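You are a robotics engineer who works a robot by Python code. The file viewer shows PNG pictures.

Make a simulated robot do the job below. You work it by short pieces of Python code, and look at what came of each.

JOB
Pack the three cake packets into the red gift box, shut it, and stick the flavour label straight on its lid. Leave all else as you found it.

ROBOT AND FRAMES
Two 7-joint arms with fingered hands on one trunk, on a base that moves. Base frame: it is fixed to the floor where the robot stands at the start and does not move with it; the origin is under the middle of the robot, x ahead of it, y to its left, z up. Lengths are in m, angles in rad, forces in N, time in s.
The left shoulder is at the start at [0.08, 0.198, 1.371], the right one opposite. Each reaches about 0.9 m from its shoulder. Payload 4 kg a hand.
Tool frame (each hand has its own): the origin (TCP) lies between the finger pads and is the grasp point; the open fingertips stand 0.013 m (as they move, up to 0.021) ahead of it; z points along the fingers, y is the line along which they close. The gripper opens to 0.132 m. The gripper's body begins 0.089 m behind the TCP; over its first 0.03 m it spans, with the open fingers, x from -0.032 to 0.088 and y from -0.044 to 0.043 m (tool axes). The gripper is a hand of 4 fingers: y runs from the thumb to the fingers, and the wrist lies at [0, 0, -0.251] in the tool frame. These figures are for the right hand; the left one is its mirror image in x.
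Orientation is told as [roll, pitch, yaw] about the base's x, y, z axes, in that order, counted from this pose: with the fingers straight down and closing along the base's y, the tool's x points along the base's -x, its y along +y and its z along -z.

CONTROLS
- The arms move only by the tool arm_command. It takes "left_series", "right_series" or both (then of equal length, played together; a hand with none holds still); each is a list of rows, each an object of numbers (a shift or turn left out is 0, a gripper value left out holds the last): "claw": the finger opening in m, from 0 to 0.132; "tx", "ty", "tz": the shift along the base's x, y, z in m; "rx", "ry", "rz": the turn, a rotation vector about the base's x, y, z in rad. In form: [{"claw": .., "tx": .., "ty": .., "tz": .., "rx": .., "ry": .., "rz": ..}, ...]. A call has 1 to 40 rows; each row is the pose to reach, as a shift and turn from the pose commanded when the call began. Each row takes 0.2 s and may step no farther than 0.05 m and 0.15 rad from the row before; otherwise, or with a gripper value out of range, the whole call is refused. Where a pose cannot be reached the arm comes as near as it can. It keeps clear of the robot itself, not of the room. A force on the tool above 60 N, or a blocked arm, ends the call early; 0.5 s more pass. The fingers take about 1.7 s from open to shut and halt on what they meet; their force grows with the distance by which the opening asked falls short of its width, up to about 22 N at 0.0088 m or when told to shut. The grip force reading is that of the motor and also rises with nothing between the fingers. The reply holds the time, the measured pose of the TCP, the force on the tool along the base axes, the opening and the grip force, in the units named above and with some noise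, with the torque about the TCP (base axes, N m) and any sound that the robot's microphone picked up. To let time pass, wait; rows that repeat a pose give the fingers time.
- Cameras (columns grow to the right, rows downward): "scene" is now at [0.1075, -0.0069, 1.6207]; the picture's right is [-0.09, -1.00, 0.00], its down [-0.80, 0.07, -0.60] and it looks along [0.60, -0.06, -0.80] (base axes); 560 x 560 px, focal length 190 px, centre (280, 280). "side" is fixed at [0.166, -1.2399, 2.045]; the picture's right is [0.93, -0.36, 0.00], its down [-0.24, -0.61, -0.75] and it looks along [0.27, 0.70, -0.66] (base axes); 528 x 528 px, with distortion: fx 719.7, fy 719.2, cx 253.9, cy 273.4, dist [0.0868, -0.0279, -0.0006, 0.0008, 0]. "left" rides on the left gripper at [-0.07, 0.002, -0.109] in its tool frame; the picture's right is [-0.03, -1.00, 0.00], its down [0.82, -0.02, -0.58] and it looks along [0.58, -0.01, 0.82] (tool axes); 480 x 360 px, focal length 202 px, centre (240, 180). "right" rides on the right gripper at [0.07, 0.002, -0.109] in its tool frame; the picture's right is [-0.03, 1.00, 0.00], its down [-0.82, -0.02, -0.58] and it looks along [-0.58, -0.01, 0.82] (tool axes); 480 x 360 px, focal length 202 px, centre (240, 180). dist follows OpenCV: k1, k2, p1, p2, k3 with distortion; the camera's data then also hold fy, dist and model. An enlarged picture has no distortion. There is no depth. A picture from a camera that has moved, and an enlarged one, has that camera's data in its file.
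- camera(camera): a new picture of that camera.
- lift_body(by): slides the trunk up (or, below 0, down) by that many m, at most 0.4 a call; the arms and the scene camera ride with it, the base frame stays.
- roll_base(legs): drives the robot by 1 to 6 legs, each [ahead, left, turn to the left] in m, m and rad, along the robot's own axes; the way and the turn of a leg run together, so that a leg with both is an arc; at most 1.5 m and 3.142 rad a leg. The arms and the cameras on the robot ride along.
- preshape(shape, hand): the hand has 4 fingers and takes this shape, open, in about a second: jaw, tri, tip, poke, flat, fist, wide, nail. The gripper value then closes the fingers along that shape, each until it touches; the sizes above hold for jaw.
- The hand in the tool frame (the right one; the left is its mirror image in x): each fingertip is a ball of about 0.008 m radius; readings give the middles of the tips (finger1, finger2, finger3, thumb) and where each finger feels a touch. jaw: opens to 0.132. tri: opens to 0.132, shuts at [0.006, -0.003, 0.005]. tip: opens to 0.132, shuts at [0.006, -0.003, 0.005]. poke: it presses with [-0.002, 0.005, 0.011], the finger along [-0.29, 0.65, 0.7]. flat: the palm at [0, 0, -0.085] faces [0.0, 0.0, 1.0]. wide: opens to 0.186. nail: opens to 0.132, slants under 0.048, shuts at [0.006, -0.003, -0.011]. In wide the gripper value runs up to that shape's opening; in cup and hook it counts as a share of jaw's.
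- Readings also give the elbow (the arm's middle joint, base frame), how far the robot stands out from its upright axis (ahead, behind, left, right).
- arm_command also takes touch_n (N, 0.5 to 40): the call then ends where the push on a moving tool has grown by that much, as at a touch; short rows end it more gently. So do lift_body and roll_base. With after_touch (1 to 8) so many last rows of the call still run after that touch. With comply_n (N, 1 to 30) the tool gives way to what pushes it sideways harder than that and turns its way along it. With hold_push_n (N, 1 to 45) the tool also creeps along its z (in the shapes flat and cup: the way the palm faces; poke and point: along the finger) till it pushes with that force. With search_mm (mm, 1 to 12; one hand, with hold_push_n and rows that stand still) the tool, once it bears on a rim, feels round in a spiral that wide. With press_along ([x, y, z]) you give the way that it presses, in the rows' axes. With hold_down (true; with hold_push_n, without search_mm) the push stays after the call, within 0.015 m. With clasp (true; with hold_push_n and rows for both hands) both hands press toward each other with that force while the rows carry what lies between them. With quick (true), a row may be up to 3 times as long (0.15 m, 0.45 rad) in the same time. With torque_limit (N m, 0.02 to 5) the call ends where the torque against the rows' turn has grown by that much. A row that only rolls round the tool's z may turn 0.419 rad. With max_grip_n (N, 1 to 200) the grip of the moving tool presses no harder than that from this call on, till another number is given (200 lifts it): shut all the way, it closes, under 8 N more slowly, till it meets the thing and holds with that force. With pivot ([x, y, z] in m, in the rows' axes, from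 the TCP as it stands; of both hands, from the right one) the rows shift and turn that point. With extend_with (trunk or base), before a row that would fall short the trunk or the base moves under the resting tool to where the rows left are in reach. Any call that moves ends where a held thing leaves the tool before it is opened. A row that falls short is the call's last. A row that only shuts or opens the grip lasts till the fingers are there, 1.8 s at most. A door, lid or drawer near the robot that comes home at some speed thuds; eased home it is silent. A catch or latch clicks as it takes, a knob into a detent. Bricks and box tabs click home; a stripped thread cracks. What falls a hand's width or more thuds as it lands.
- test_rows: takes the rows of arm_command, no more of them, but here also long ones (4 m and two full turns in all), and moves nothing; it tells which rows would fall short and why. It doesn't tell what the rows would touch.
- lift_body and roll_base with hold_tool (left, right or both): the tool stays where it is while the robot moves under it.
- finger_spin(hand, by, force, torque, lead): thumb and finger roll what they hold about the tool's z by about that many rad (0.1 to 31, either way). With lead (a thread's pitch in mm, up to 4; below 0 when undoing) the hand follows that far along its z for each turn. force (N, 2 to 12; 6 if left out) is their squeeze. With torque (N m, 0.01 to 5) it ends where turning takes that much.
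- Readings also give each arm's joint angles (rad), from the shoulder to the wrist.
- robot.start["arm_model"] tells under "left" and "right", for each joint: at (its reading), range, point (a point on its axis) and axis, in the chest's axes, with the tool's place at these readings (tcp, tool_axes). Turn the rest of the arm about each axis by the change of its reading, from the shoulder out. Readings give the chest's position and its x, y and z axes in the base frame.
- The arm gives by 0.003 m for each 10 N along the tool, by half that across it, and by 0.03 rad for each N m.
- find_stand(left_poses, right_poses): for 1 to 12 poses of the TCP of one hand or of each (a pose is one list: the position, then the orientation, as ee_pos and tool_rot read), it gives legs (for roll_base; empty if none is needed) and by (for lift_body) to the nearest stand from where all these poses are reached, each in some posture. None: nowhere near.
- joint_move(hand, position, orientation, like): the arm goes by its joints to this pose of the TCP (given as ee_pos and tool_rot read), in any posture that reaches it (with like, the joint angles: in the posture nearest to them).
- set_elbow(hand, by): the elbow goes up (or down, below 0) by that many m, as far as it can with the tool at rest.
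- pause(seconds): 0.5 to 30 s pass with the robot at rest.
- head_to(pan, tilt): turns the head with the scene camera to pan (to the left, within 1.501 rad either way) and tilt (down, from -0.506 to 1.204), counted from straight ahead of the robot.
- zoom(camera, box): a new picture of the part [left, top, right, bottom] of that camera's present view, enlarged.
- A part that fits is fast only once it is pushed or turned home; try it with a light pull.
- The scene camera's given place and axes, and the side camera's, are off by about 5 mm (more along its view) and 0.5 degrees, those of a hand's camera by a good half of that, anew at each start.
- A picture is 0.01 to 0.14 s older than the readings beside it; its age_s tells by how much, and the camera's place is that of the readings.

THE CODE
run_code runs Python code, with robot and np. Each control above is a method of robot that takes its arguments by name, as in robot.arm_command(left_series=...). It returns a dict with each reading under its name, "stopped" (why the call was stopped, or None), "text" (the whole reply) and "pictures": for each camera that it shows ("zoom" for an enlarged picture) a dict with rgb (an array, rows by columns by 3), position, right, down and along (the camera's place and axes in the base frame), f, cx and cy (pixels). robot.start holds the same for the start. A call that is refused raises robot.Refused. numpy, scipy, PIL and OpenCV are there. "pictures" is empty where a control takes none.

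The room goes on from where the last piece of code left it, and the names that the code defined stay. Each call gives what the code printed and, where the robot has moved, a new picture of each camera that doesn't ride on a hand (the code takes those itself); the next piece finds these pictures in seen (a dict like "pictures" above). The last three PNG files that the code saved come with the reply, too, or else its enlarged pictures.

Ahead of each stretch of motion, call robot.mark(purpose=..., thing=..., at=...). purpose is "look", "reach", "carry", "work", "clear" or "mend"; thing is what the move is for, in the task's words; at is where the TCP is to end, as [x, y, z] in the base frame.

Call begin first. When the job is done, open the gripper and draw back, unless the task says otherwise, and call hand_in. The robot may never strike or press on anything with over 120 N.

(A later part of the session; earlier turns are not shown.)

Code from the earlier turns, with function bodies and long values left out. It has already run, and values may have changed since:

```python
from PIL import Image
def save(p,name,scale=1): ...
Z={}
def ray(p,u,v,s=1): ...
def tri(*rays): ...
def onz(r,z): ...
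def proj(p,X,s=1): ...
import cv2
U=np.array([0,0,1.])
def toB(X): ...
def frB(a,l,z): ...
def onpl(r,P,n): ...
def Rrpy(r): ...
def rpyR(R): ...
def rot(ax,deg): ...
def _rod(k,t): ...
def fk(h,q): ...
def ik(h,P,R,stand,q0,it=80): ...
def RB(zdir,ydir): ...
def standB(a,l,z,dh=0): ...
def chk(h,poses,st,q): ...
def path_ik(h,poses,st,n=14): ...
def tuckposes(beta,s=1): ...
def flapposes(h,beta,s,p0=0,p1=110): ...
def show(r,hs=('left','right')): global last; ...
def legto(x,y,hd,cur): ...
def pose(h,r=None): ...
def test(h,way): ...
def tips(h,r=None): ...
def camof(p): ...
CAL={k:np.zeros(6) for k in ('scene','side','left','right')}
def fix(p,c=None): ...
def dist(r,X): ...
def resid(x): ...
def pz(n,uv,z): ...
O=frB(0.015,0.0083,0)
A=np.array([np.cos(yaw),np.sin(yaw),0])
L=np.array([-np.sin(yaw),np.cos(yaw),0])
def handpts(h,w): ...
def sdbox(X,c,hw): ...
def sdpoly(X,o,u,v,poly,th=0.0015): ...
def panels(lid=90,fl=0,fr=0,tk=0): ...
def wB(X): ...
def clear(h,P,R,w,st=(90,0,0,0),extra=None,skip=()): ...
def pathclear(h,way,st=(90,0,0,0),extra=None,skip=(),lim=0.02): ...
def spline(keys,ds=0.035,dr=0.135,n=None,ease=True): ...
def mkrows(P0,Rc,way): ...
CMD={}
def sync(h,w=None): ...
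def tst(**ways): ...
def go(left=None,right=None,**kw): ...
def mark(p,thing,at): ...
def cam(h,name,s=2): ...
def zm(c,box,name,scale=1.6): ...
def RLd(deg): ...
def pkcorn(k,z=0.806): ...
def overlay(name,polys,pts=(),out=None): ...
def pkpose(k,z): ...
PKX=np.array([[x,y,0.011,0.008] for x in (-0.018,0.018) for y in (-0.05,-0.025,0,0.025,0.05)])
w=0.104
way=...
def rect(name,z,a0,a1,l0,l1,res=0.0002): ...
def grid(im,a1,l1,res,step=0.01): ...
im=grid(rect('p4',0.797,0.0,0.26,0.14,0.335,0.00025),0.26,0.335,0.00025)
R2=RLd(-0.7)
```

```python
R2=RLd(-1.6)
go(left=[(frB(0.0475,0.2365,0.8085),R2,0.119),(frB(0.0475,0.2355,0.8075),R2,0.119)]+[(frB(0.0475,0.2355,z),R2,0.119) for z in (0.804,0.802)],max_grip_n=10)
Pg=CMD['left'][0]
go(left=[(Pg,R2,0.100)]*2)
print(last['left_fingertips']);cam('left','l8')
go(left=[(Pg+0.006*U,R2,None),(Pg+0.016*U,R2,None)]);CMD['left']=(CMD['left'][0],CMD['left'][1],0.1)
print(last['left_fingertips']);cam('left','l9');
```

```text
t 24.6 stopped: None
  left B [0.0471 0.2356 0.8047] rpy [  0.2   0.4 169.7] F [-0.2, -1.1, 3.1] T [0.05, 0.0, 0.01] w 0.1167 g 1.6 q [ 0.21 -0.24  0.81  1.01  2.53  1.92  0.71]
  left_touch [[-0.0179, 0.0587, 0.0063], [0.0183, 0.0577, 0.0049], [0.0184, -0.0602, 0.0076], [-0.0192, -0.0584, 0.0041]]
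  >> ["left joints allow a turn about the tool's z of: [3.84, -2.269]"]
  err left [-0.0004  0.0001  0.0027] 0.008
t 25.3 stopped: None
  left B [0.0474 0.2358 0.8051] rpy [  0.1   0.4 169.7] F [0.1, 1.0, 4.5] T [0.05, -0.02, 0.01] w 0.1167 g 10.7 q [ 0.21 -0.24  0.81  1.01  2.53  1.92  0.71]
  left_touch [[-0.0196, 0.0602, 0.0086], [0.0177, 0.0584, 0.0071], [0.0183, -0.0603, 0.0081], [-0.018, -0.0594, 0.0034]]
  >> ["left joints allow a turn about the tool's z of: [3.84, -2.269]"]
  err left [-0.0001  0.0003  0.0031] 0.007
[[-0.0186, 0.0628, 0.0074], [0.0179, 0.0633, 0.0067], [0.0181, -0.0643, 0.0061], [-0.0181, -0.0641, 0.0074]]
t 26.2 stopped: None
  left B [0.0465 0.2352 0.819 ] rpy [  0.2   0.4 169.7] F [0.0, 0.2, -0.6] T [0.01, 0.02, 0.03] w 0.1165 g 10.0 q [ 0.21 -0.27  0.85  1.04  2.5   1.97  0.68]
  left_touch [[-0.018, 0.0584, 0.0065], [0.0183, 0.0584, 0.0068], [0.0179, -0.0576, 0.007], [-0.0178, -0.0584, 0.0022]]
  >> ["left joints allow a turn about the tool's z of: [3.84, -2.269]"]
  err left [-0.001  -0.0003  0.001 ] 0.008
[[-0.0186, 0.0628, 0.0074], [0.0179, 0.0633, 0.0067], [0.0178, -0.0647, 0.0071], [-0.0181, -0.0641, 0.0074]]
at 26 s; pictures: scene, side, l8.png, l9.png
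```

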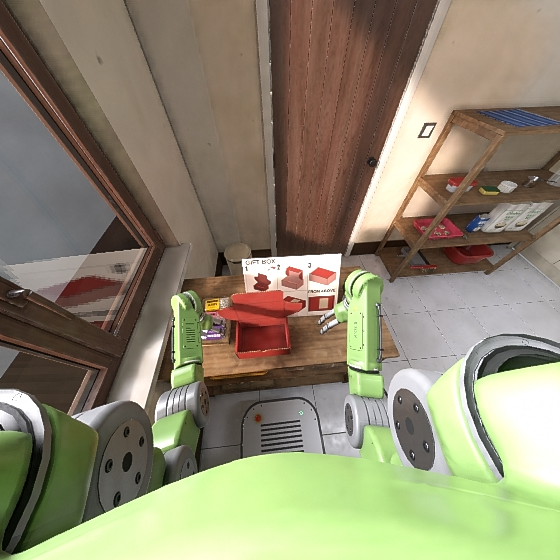

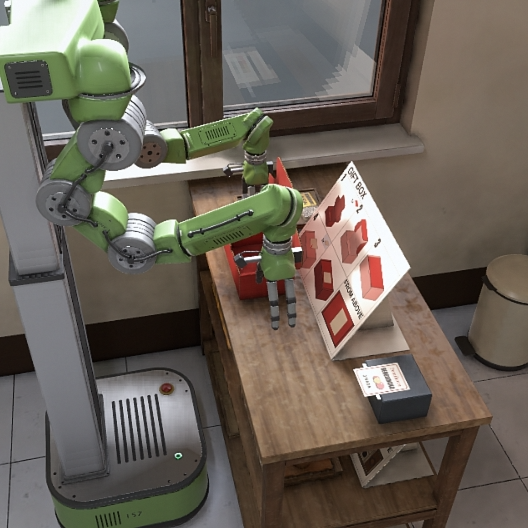

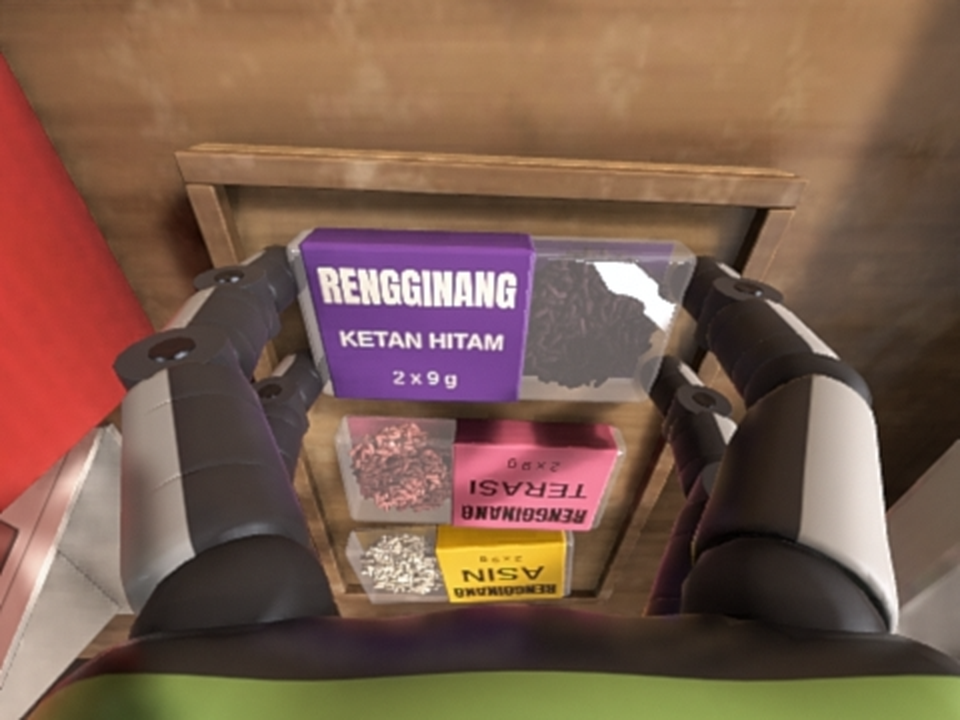

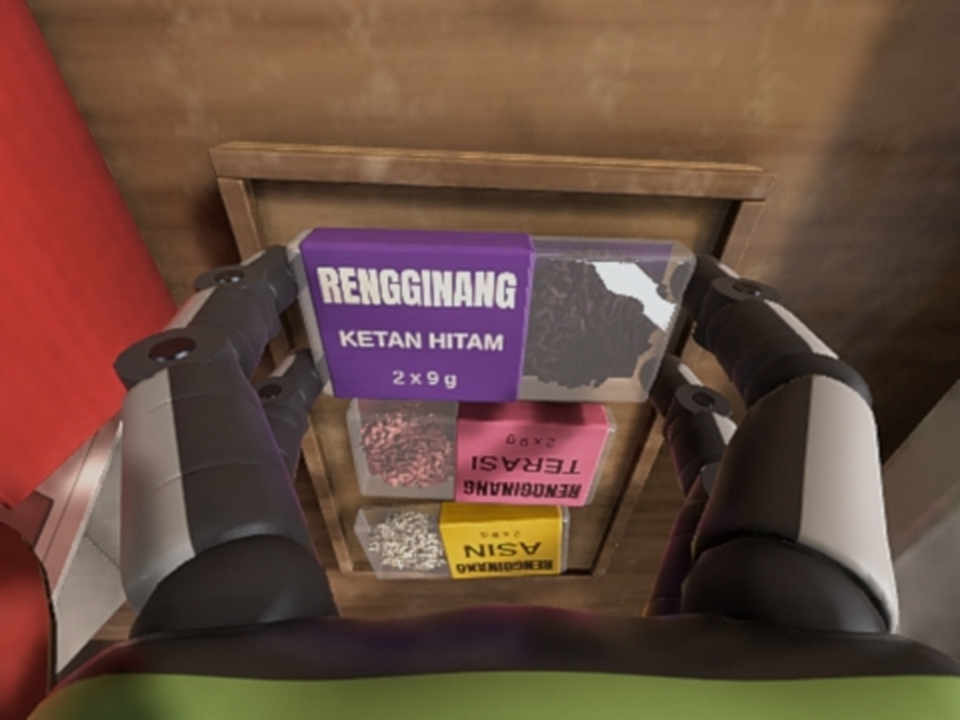

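```python
def keep(way): return [(a,b,None) for a,b,c in way]
_go=go
def go(left=None,right=None,**kw):
    old={h:CMD[h][2] for h in CMD};r=_go(left,right,**kw)
    for h,wy in (('left',left),('right',right)):
        if wy:
            cs=[x[2] for x in wy if x[2] is not None];CMD[h]=(CMD[h][0],CMD[h][1],cs[-1] if cs else old[h])
    return r
w=0.1;R=CMD['left'][1];Rp=RLd(0)
way=spline([CMD['left'],(frB(0.036,0.234,0.842),R,w),(frB(0.01,0.212,0.888),Rp,w),(frB(0.0,0.14,0.905),Rp,w),(frB(0.0,0.04,0.903),Rp,w),(frB(0.0,0.002,0.87),Rp,w),(frB(0.0,0,0.812),Rp,w)],ds=0.025)
pathclear('left',[(a,b,0.117) for a,b,c in way],extra=PKX)
mark('carry','purple cake packet',frB(0.0,0,0.802))
go(left=keep(way))
if not last['stopped']:
    go(left=[(frB(0.0,0,z),Rp,None) for z in (0.807,0.804,0.802,0.800,0.798)],touch_n=2)
cam('left','l10');zm('scene',[215,280,305,370],'b4');
```

```text
left 16 rows; near: {'table': (0.011, 15), 'wallL': (0.0183, 5), 'lid': (0.017, 15), 'flapL': (0.0153, 1), 'tuck': (0.008, 15)}
t 29.7 stopped: None
  left B [ 0.0017 -0.0005  0.8115] rpy [  0.3  -0.1 171.4] F [0.1, -0.8, -0.4] T [0.04, 0.01, -0.03] w 0.1165 g 10.0 q [-0.44 -0.29  0.74  1.19  2.48  2.01  1.34]
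  left_touch [[-0.0183, 0.058, 0.007], [0.0174, 0.0583, 0.0065], [0.0174, -0.0581, 0.0073], [-0.0191, -0.058, 0.0026]]
  >> ["left joints allow a turn about the tool's z of: [4.363, -1.745]"]
  err left [ 0.0017 -0.0005 -0.0005] 0.006
t 31.2 stopped: None
  left B [-0.0003 -0.0005  0.7978] rpy [  0.4   0.1 171.3] F [-0.6, 0.2, -0.7] T [0.03, 0.01, 0.01] w 0.1165 g 10.1 q [-0.44 -0.27  0.7   1.18  2.51  1.96  1.37]
  left_touch [[-0.018, 0.0576, 0.0069], [0.0178, 0.0578, 0.0078], [0.0182, -0.0574, 0.008], [-0.0185, -0.0585, 0.004]]
  >> ["left joints allow a turn about the tool's z of: [4.538, -1.571]"]
  err left [-0.0003 -0.0005 -0.0002] 0.007
at 31 s; pictures: scene, side, l10.png, b4.png
```

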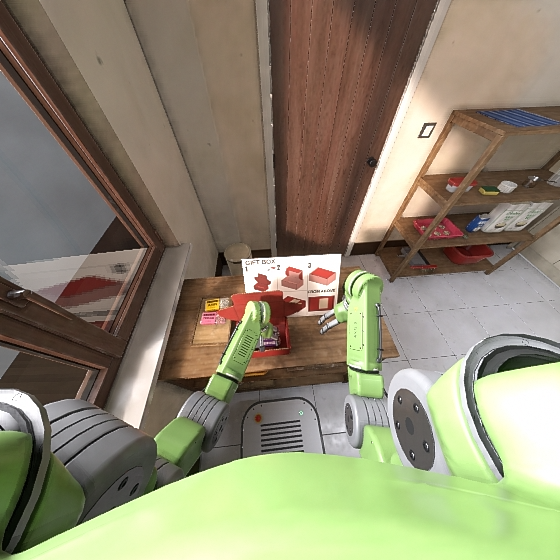

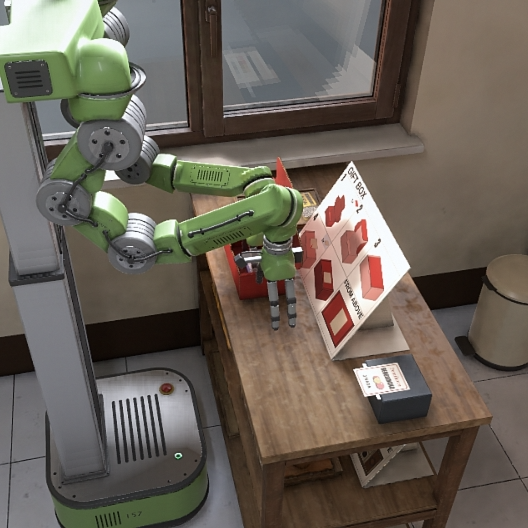

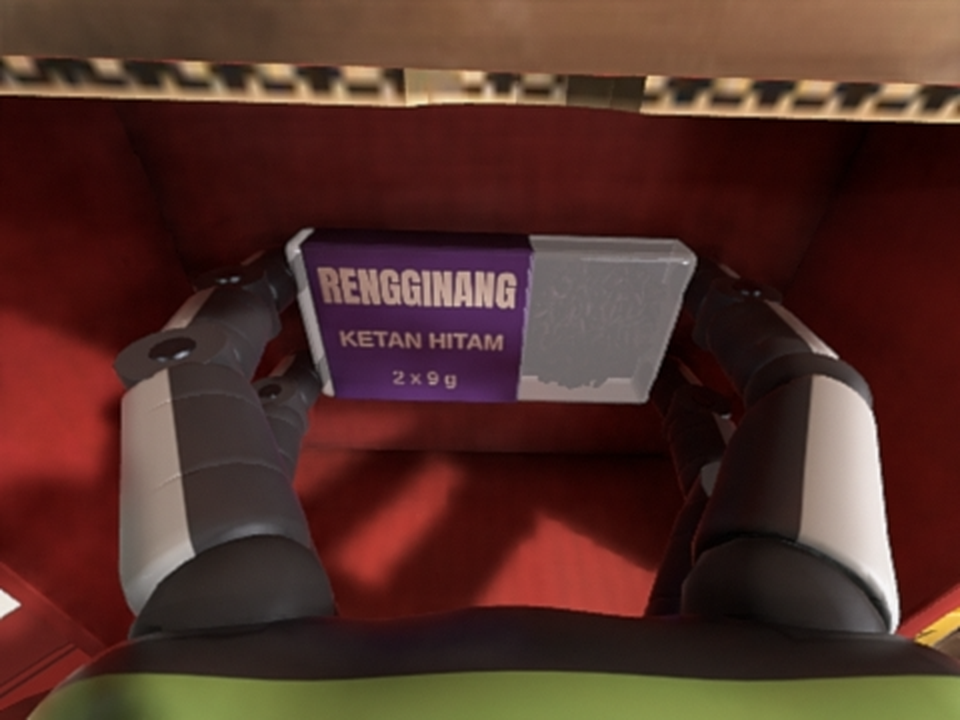

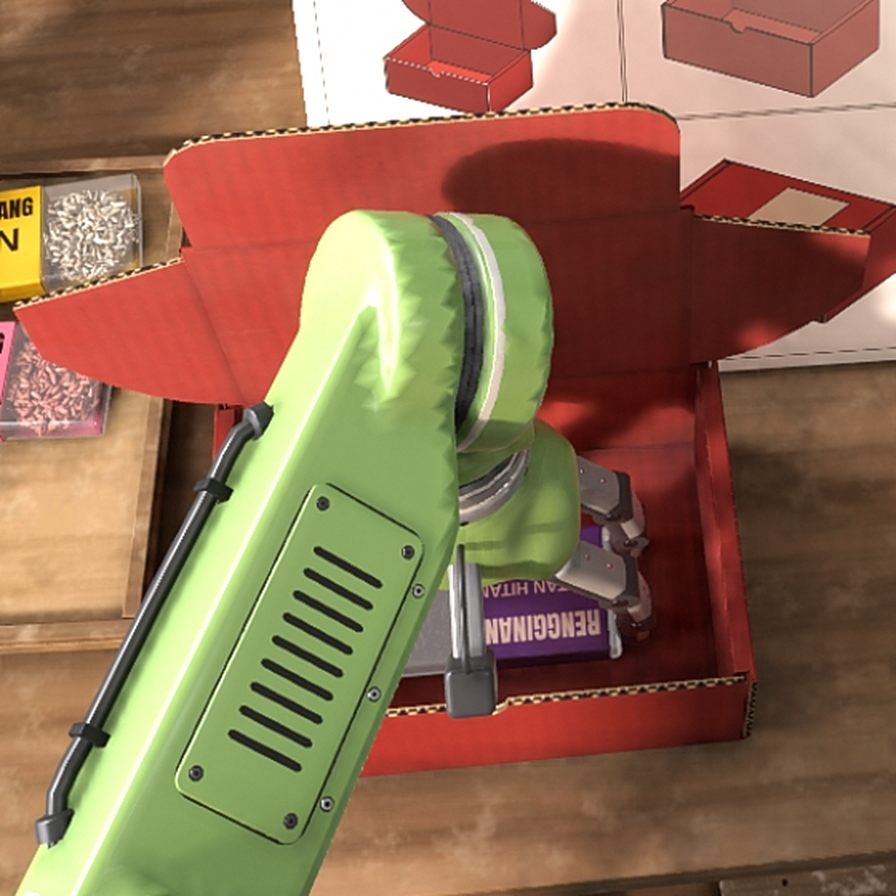

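```python
go(left=[(frB(0.0,0,z),Rp,None) for z in (0.7965,0.795,0.7935)],touch_n=2)
zf=toB(last['left_ee_pos'])[2];print('zf',zf)
mark('clear','purple cake packet',frB(0,0,0.9))
P=CMD['left'][0]
go(left=[(P+0.0005*U,Rp,0.13)]*2)
cam('left','l11')
Pp,Rk=pkpose('pink',0.826)
w=0.13
way=spline([CMD['left'],(frB(0,0,0.87),Rp,w),(frB(0.0,0.045,0.905),Rp,w),(frB(0.0,0.17,0.903),Rp,w),(frB(0.035,0.262,0.875),Rp,0.126),(frB(0.095,0.255,0.842),Rk,0.122),(Pp,Rk,0.122)],ds=0.035)
pathclear('left',way);tst(left=way)
```

```text
t 32.3 stopped: stopped in row 3 (left hand): the force on the tool changed by as much as was asked; the commanded pose now lies on the row's line, as far along as the tool got
  left B [0.0003 0.0005 0.7987] rpy [  0.4   0.1 171.4] F [0.1, -0.6, 0.0] T [0.02, -0.03, -0.01] w 0.1154 g 9.8 q [-0.44 -0.27  0.7   1.18  2.51  1.95  1.37]
  left_touch [[-0.0171, 0.0578, 0.0045], [0.0177, 0.0582, 0.0058], [0.0177, -0.0579, 0.0057], [-0.0183, -0.0578, 0.0027]]
  >> ["left joints allow a turn about the tool's z of: [4.538, -1.571]", "stopped in row 3 (left hand): the force on the tool changed by as much as was asked; the commanded pose now lies on the row's line, as far along as the tool got"]
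  err left [0.0003 0.0005 0.0052] 0.007
zf 0.7987
t 33.1 stopped: None
  left B [0.0002 0.0002 0.7976] rpy [ -0.1   0.1 171.4] F [-0.3, -0.1, -0.3] T [0.0, 0.04, 0.01] w 0.1197 g 0.1 q [-0.45 -0.27  0.7   1.17  2.5   1.96  1.37]
  >> ["left joints allow a turn about the tool's z of: [4.538, -1.571]"]
  err left [-0.0001 -0.0003 -0.0016] 0.004
left 15 rows; near: {'wallL': (0.0176, 2), 'lid': (0.0169, 0), 'tuck': (0.0079, 0)}
every row is in reach
at 33 s; pictures: scene, side, l11.png
```

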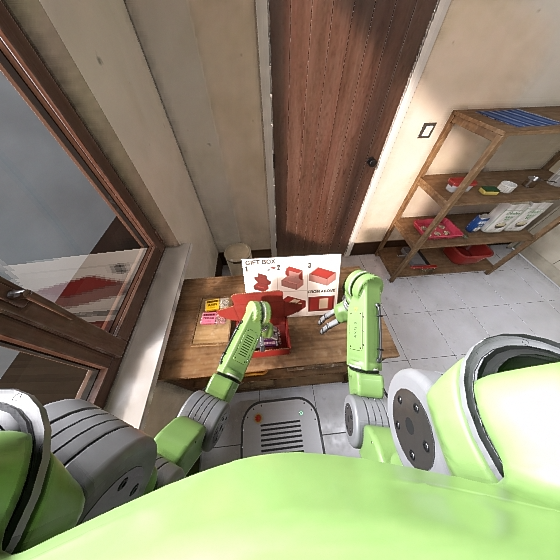

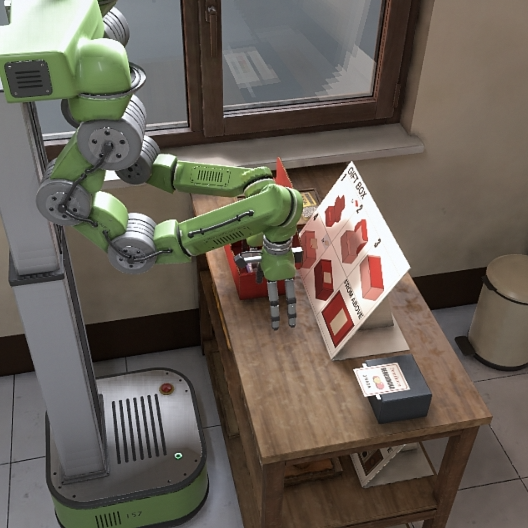

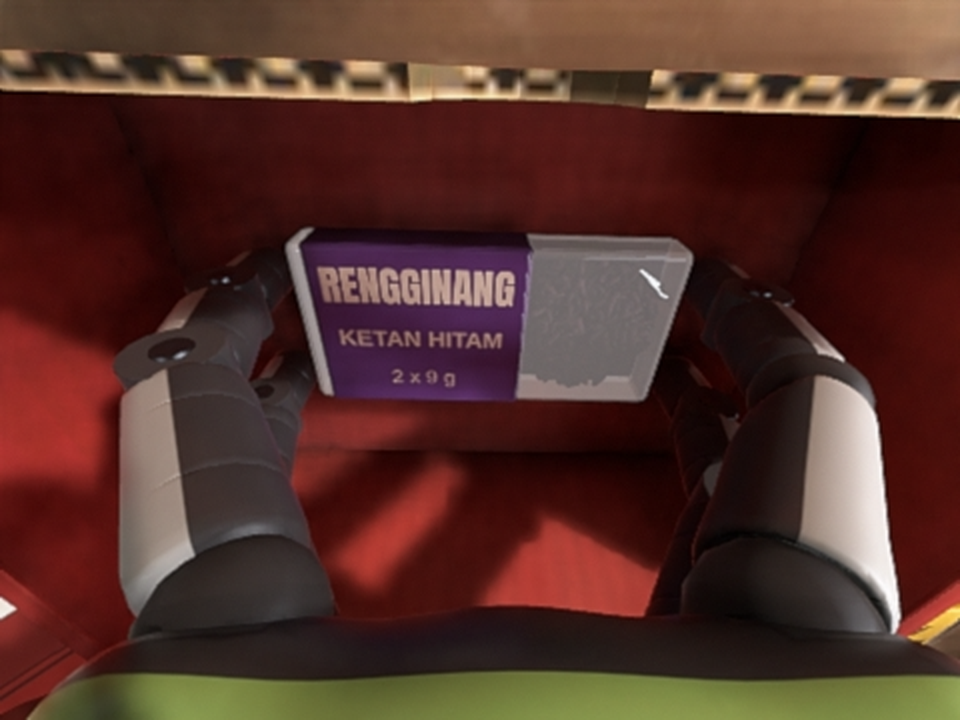

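```python
way=spline([CMD['left'],(frB(0,0,0.805),Rp,w),(frB(0,0,0.87),Rp,w),(frB(0.0,0.045,0.905),Rp,w),(frB(0.0,0.17,0.903),Rp,w),(frB(0.035,0.262,0.875),Rp,0.13),(frB(0.095,0.255,0.842),Rk,0.13),(Pp,Rk,0.13)],ds=0.035)
way=[(a,b,0.13 if i<len(way)-5 else 0.122) for i,(a,b,c) in enumerate(way)]
pathclear('left',way)
mark('reach','pink cake packet',pkpose('pink',0.805)[0])
go(left=way)
cam('left','l12');print(last['left_fingertips'])
im=grid(rect('l12',0.804,0.07,0.26,0.14,0.335),0.26,0.335,0.0002);Image.fromarray(im).save('rc.png')
zm('scene',[215,280,305,370],'b4');
```

```text
left 15 rows; near: {'table': (0.0175, 0), 'wallL': (0.0185, 2), 'lid': (0.017, 2), 'tuck': (0.008, 0)}
t 36.7 stopped: None
  left B [0.124  0.2315 0.8247] rpy [ -0.1  -0.2 167.4] F [0.1, 0.7, 0.0] T [0.06, -0.03, -0.01] w 0.1205 g 0.1 q [0.16 0.09 0.66 0.83 2.52 1.92 0.72]
  >> ["left joints allow a turn about the tool's z of: [3.84, -2.269]"]
  err left [-0.0008 -0.0007 -0.0013] 0.004
[[-0.0182, 0.0688, 0.0055], [0.018, 0.0694, 0.0049], [0.0181, -0.0683, 0.006], [-0.0178, -0.0685, 0.0049]]
at 37 s; pictures: scene, side, l12.png, rc.png, b4.png
```

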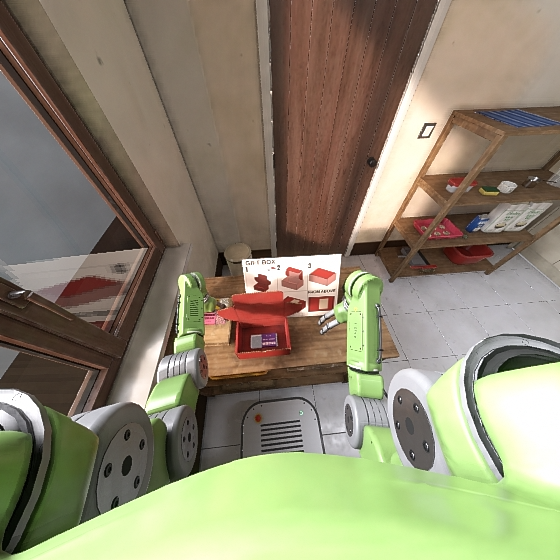

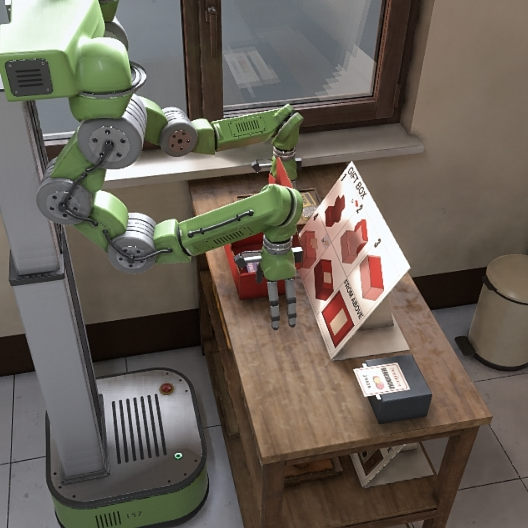

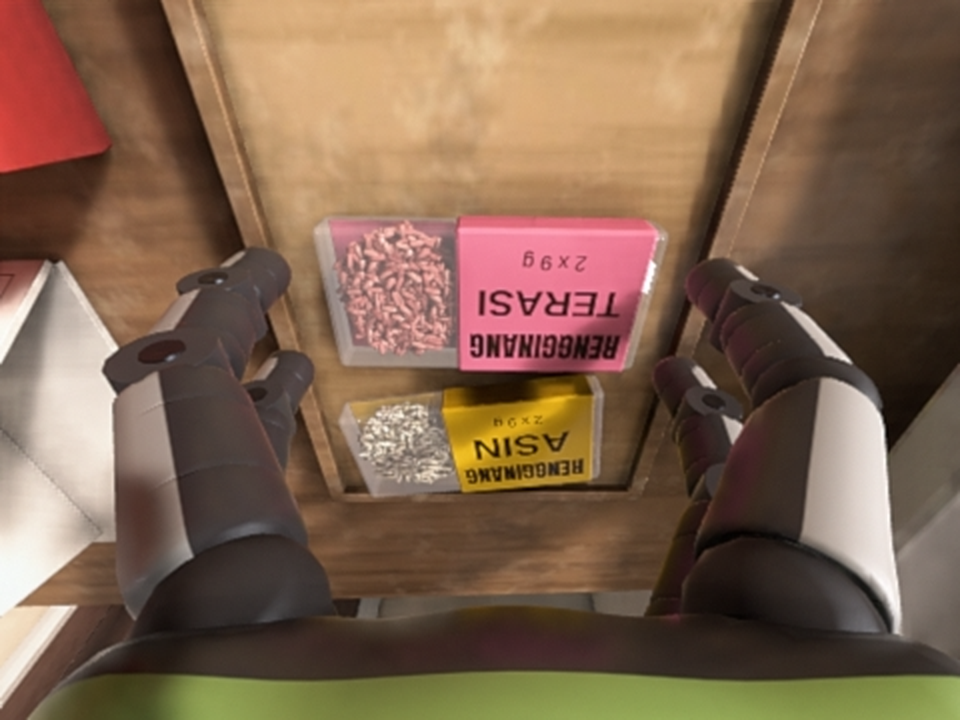

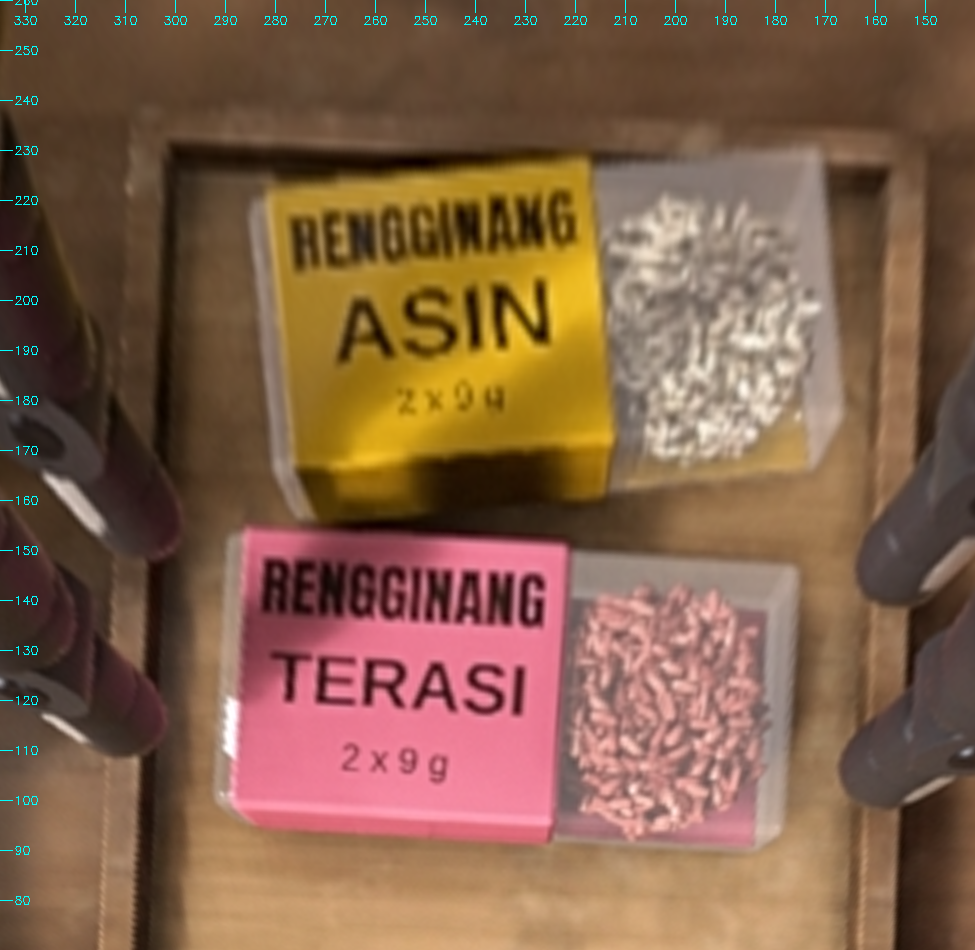

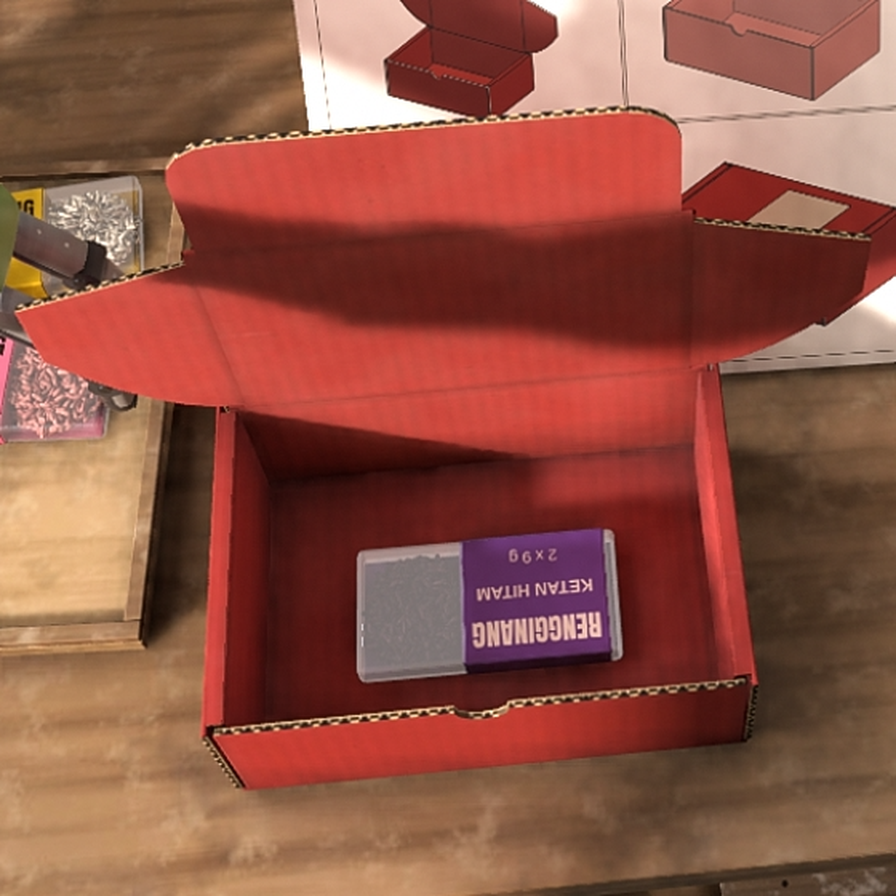

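```python
Rk=RLd(-3.0)
go(left=[(frB(0.1248,0.2338,z),Rk,None) for z in (0.815,0.809,0.8055,0.8035)],touch_n=4)
Pg=CMD['left'][0];Rk=CMD['left'][1]
go(left=[(Pg,Rk,0.100)]*2,max_grip_n=10)
print(last['left_fingertips']);cam('left','l13');
```

```text
t 38.0 stopped: None
  left B [0.1247 0.234  0.8027] rpy [  0.   -0.1 168.3] F [-0.1, -0.8, 1.2] T [0.0, 0.03, 0.03] w 0.1204 g 0.0 q [0.16 0.12 0.59 0.8  2.56 1.84 0.77]
  left_touch [[-0.0181, 0.0693, 0.0129], None, [0.0172, -0.0685, 0.0132], [-0.0192, -0.074, 0.0095]]
  >> ["left joints allow a turn about the tool's z of: [3.84, -2.269]"]
  err left [-0.0001  0.0002 -0.0008] 0.002
t 39.0 stopped: None
  left B [0.1244 0.234  0.8031] rpy [  0.1  -0.1 168.2] F [1.5, 0.0, 2.5] T [-0.06, 0.02, 0.0] w 0.1127 g 10.1 q [0.16 0.12 0.59 0.8  2.56 1.84 0.76]
  left_touch [[-0.0175, 0.0605, 0.0071], [0.0174, 0.0573, 0.0051], [0.0194, -0.0599, 0.0061], [-0.018, -0.0591, 0.0038]]
  >> ["left joints allow a turn about the tool's z of: [3.84, -2.269]"]
  err left [-0.0004  0.0002 -0.0004] 0.003
[[-0.0178, 0.063, 0.0061], [0.0185, 0.0621, 0.0049], [0.0183, -0.064, 0.0055], [-0.0179, -0.063, 0.0065]]
at 39 s; pictures: scene, side, l13.png
```

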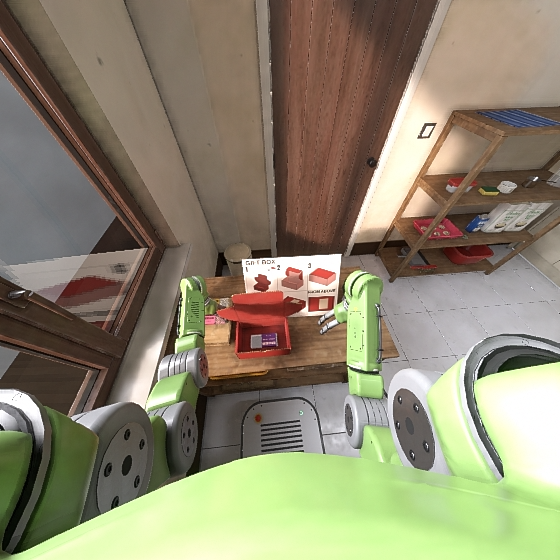

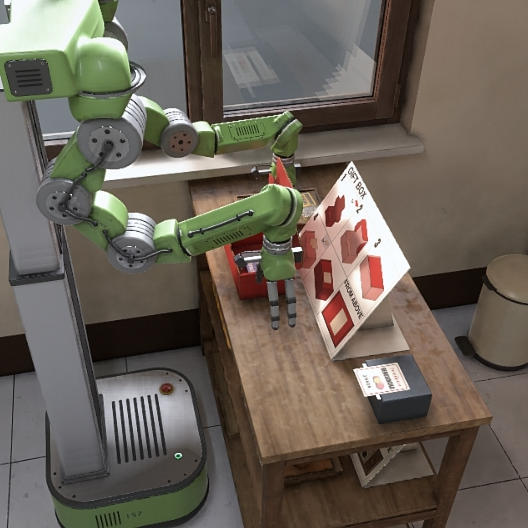

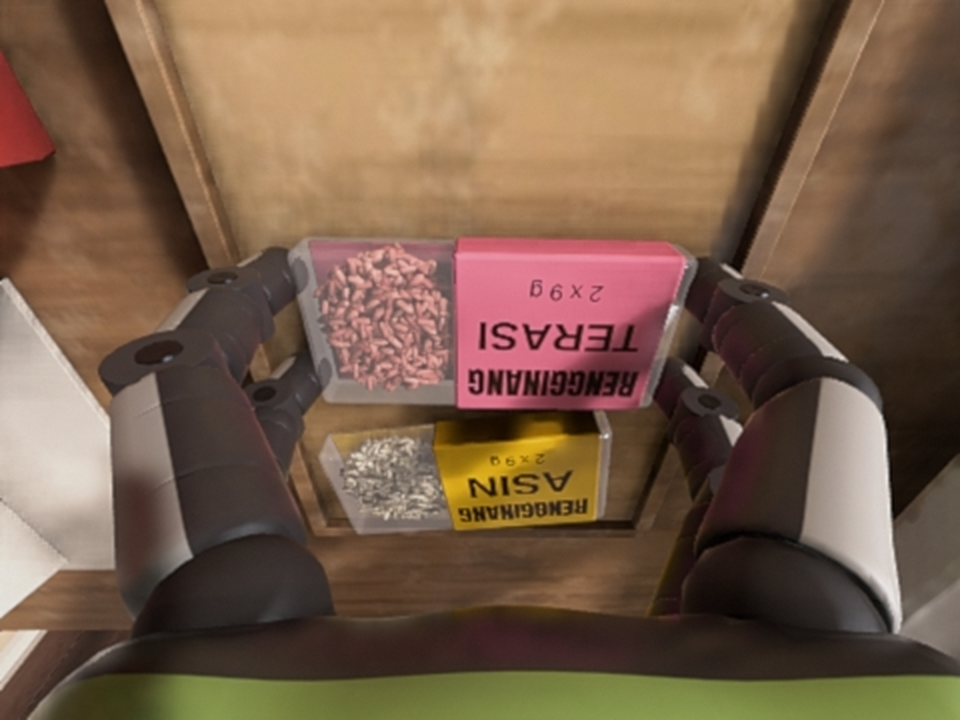

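```python
w=0.1
way=spline([CMD['left'],(frB(0.122,0.236,0.822),Rk,w),(frB(0.09,0.256,0.845),Rk,w),(frB(0.03,0.255,0.878),Rp,w),(frB(0.0,0.17,0.903),Rp,w),(frB(-0.001,0.04,0.903),Rp,w),(frB(-0.001,0.002,0.872),Rp,w),(frB(-0.001,0,0.82),Rp,w)],ds=0.028)
pathclear('left',[(a,b,0.117) for a,b,c in way],extra=PKX)
mark('carry','pink cake packet',frB(-0.001,0,0.811))
go(left=keep(way))
if not last['stopped']:
    go(left=[(frB(-0.001,0,z),Rp,None) for z in (0.8155,0.8125,0.8105,0.8085,0.8065)],touch_n=2)
cam('left','l14');
```

```text
left 18 rows; near: {'table': (0.0189, 0), 'wallL': (0.018, 10), 'lid': (0.018, 17), 'tuck': (0.009, 17)}
t 43.0 stopped: None
  left B [-0.0001 -0.0008  0.8186] rpy [ -0.3  -0.2 171.4] F [-1.0, 1.1, 0.2] T [-0.02, 0.04, 0.03] w 0.1116 g 10.3 q [-0.45 -0.26  0.68  1.25  2.45  2.05  1.32]
  left_touch [[-0.0178, 0.057, 0.0058], [0.018, 0.057, 0.0048], [0.0173, -0.0593, 0.0058], [-0.0176, -0.0587, 0.0032]]
  >> ["left joints allow a turn about the tool's z of: [4.363, -1.745]"]
  err left [ 0.0009 -0.0008 -0.0014] 0.008
t 44.4 stopped: stopped in row 4 (left hand): the force on the tool changed by as much as was asked; the commanded pose now lies on the row's line, as far along as the tool got
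  left B [-0.0022 -0.001   0.8109] rpy [ -0.2  -0.2 171.4] F [0.0, -0.3, 0.8] T [0.0, 0.05, 0.01] w 0.1116 g 10.7 q [-0.45 -0.26  0.66  1.24  2.47  2.02  1.34]
  left_touch [[-0.0174, 0.0573, 0.0061], [0.0185, 0.0573, 0.0051], [0.0179, -0.0587, 0.0069], [-0.0187, -0.0579, 0.0025]]
  >> ["left joints allow a turn about the tool's z of: [4.363, -1.571]", "stopped in row 4 (left hand): the force on the tool changed by as much as was asked; the commanded pose now lies on the row's line, as far along as the tool got"]
  err left [-0.0012 -0.001   0.0044] 0.006
at 44 s; pictures: scene, side, l14.png
```

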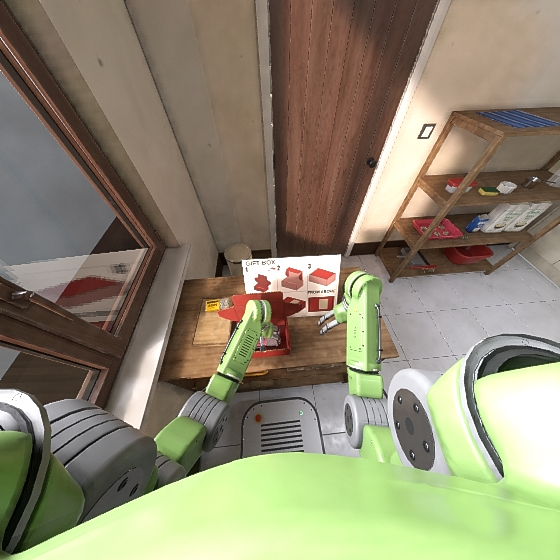

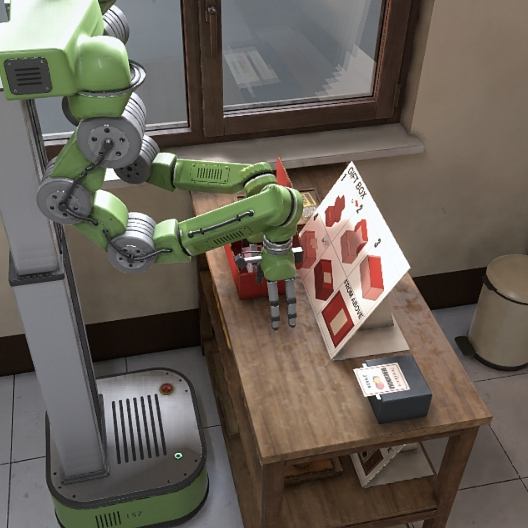

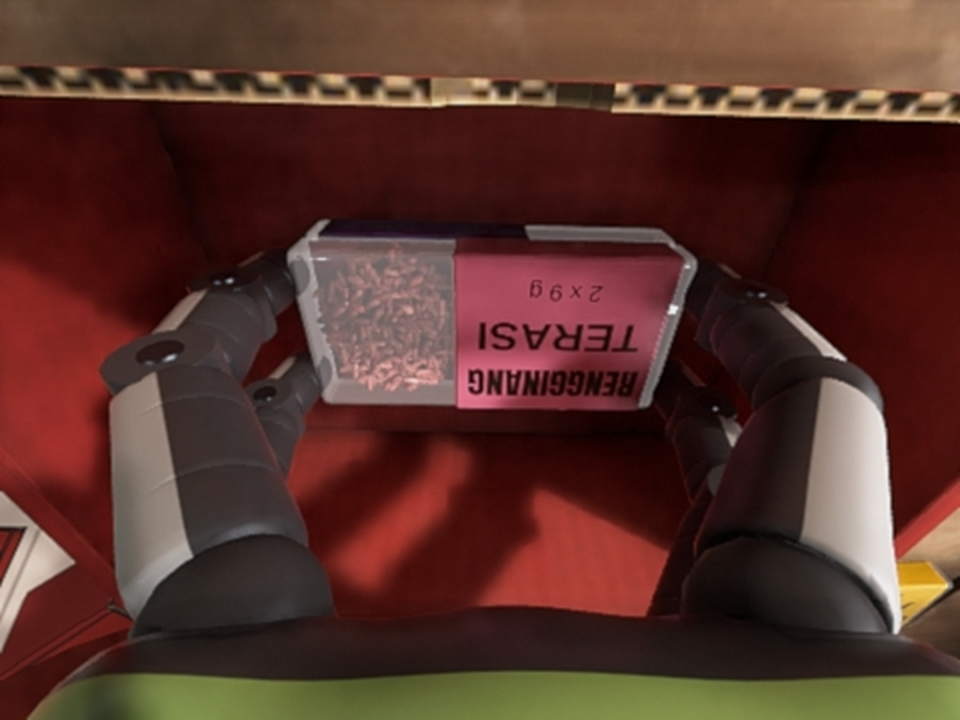

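```python
P=CMD['left'][0];Rk=RLd(3.5);w=0.13
mark('clear','pink cake packet',frB(0,0,0.9))
go(left=[(P,Rp,0.13)]*3)
Py=frB(0.199,0.2288,0.826)
way=spline([CMD['left'],(P+0.006*U,Rp,w),(frB(-0.001,0,0.872),Rp,w),(frB(0.0,0.045,0.905),Rp,w),(frB(0.0,0.17,0.903),Rp,w),(frB(0.04,0.262,0.878),Rp,0.13),(frB(0.13,0.255,0.846),Rk,0.13),(Py,Rk,0.13)],ds=0.037)
way=[(a,b,0.13 if i<len(way)-5 else 0.123) for i,(a,b,c) in enumerate(way)]
pathclear('left',way);tst(left=way+[(frB(0.199,0.23,0.803),Rk,None)])
mark('reach','yellow cake packet',frB(0.199,0.23,0.803))
go(left=way)
cam('left','l15');print(last['left_fingertips'])
im=grid(rect('l15',0.804,0.13,0.27,0.14,0.335),0.27,0.335,0.0002);Image.fromarray(im).save('rc.png')
zm('scene',[215,280,305,370],'b4');
```

```text
t 45.5 stopped: None
  left B [-0.0012 -0.0006  0.8098] rpy [  0.3   0.3 171.4] F [0.7, -0.6, 0.2] T [-0.04, 0.05, 0.0] w 0.1268 g 0.1 q [-0.45 -0.26  0.66  1.25  2.48  2.    1.34]
  >> ["left joints allow a turn about the tool's z of: [4.363, -1.571]"]
  err left [ 0.001   0.0005 -0.0011] 0.008
left 16 rows; near: {'wallL': (0.0171, 2), 'wallR': (0.0193, 0), 'lid': (0.0174, 2), 'tuck': (0.0102, 0)}
every row is in reach
t 49.1 stopped: None
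  left B [0.1995 0.2301 0.8255] rpy [  0.1   0.  174.6] F [-0.1, -0.8, -0.3] T [-0.01, 0.04, 0.0] w 0.1217 g 0.1 q [0.13 0.53 0.31 0.62 2.61 1.75 0.95]
  >> ["left joints allow a turn about the tool's z of: [4.014, -2.094]"]
  err left [ 0.0005  0.0013 -0.0005] 0.003
[[-0.018, 0.0697, 0.0062], [0.018, 0.069, 0.0049], [0.0176, -0.0686, 0.0066], [-0.0177, -0.069, 0.0065]]
at 49 s; pictures: scene, side, l15.png, rc.png, b4.png
```

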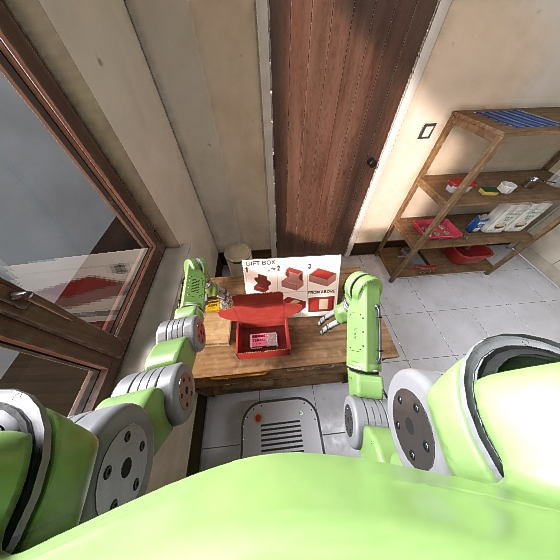

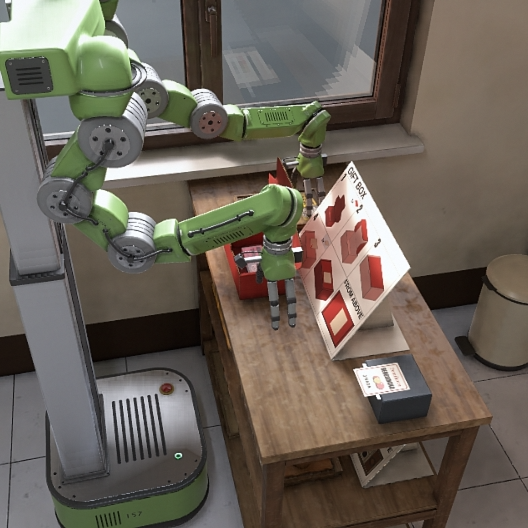

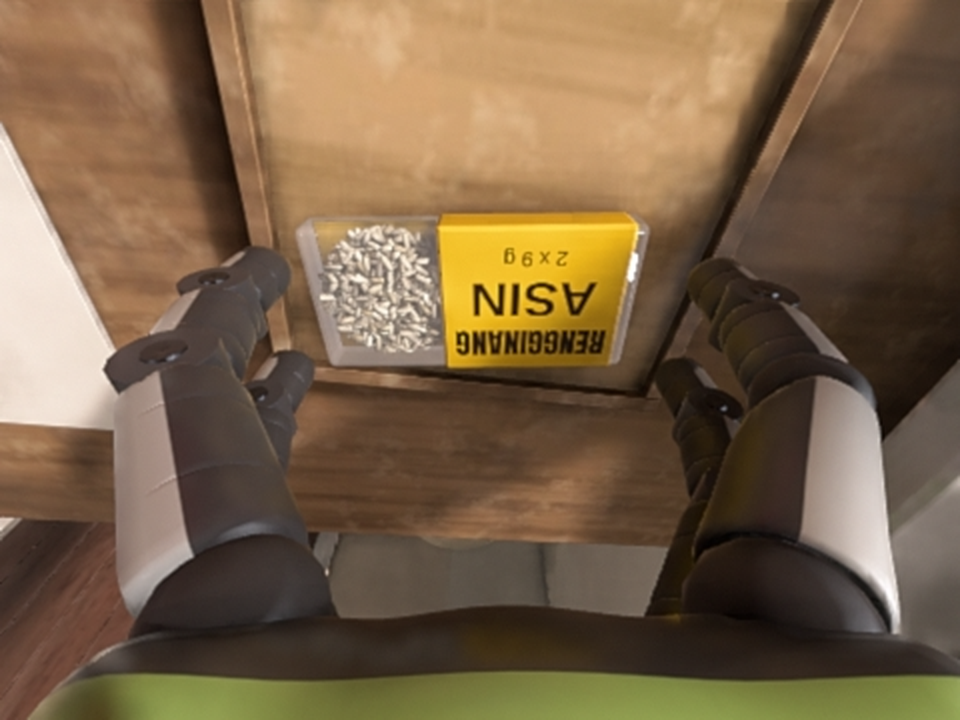

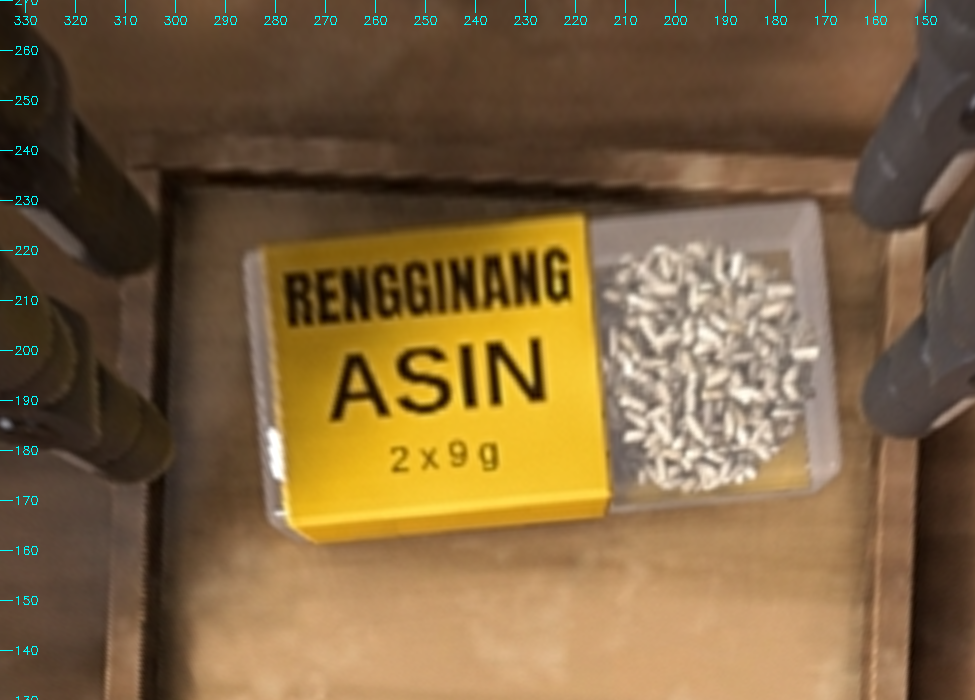

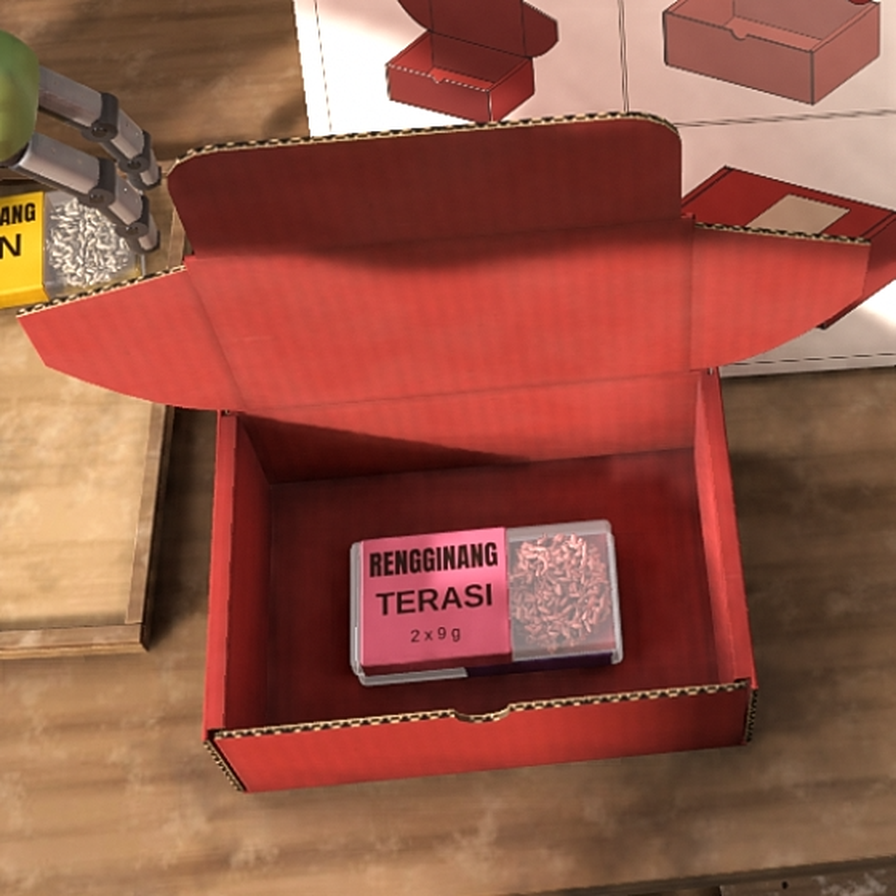

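```python
way=[(frB(0.198,0.2272,0.817),RLd(4),None),(frB(0.198,0.227,0.8115),RLd(4),None),(frB(0.198,0.2275,0.8098),RLd(3.5),None),(frB(0.198,0.2298,0.8085),RLd(1.5),None),(frB(0.198,0.2305,0.8065),RLd(0),None),(frB(0.198,0.2305,0.804),RLd(-0.5),None)]
go(left=way,touch_n=5)
print(last['left_fingertips'])
if toB(last['left_ee_pos'])[2]<0.8065:
    Pg,Rk,_=CMD['left']
    go(left=[(Pg,Rk,0.100)]*2,max_grip_n=10)
cam('left','l16');
```

```text
t 51.0 stopped: None
  left B [0.2001 0.2299 0.8044] rpy [  0.2   0.1 170.9] F [-0.9, -0.3, 0.5] T [0.05, -0.05, 0.03] w 0.1227 g 0.0 q [0.13 0.6  0.22 0.56 2.66 1.64 0.93]
  left_touch [None, None, [0.0191, -0.0756, 0.0082], None]
  >> ["left joints allow a turn about the tool's z of: [4.014, -2.094]"]
  err left [ 0.0021 -0.0006  0.0004] 0.005
[[-0.018, 0.0697, 0.0062], [0.018, 0.069, 0.0049], [0.0176, -0.0677, 0.0048], [-0.0194, -0.0695, 0.0061]]
t 52.2 stopped: None
  left B [0.2    0.2303 0.8046] rpy [  0.2   0.1 170.9] F [0.3, 0.4, 2.2] T [-0.01, 0.02, -0.02] w 0.1158 g 9.6 q [0.14 0.6  0.22 0.56 2.66 1.64 0.93]
  left_touch [[-0.0187, 0.0592, 0.0055], [0.0182, 0.0576, 0.0078], [0.0194, -0.0585, 0.0058], [-0.0181, -0.0578, 0.0044]]
  >> ["left joints allow a turn about the tool's z of: [4.014, -2.094]"]
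  err left [ 0.002  -0.0002  0.0006] 0.005
at 52 s; pictures: scene, side, l16.png
```

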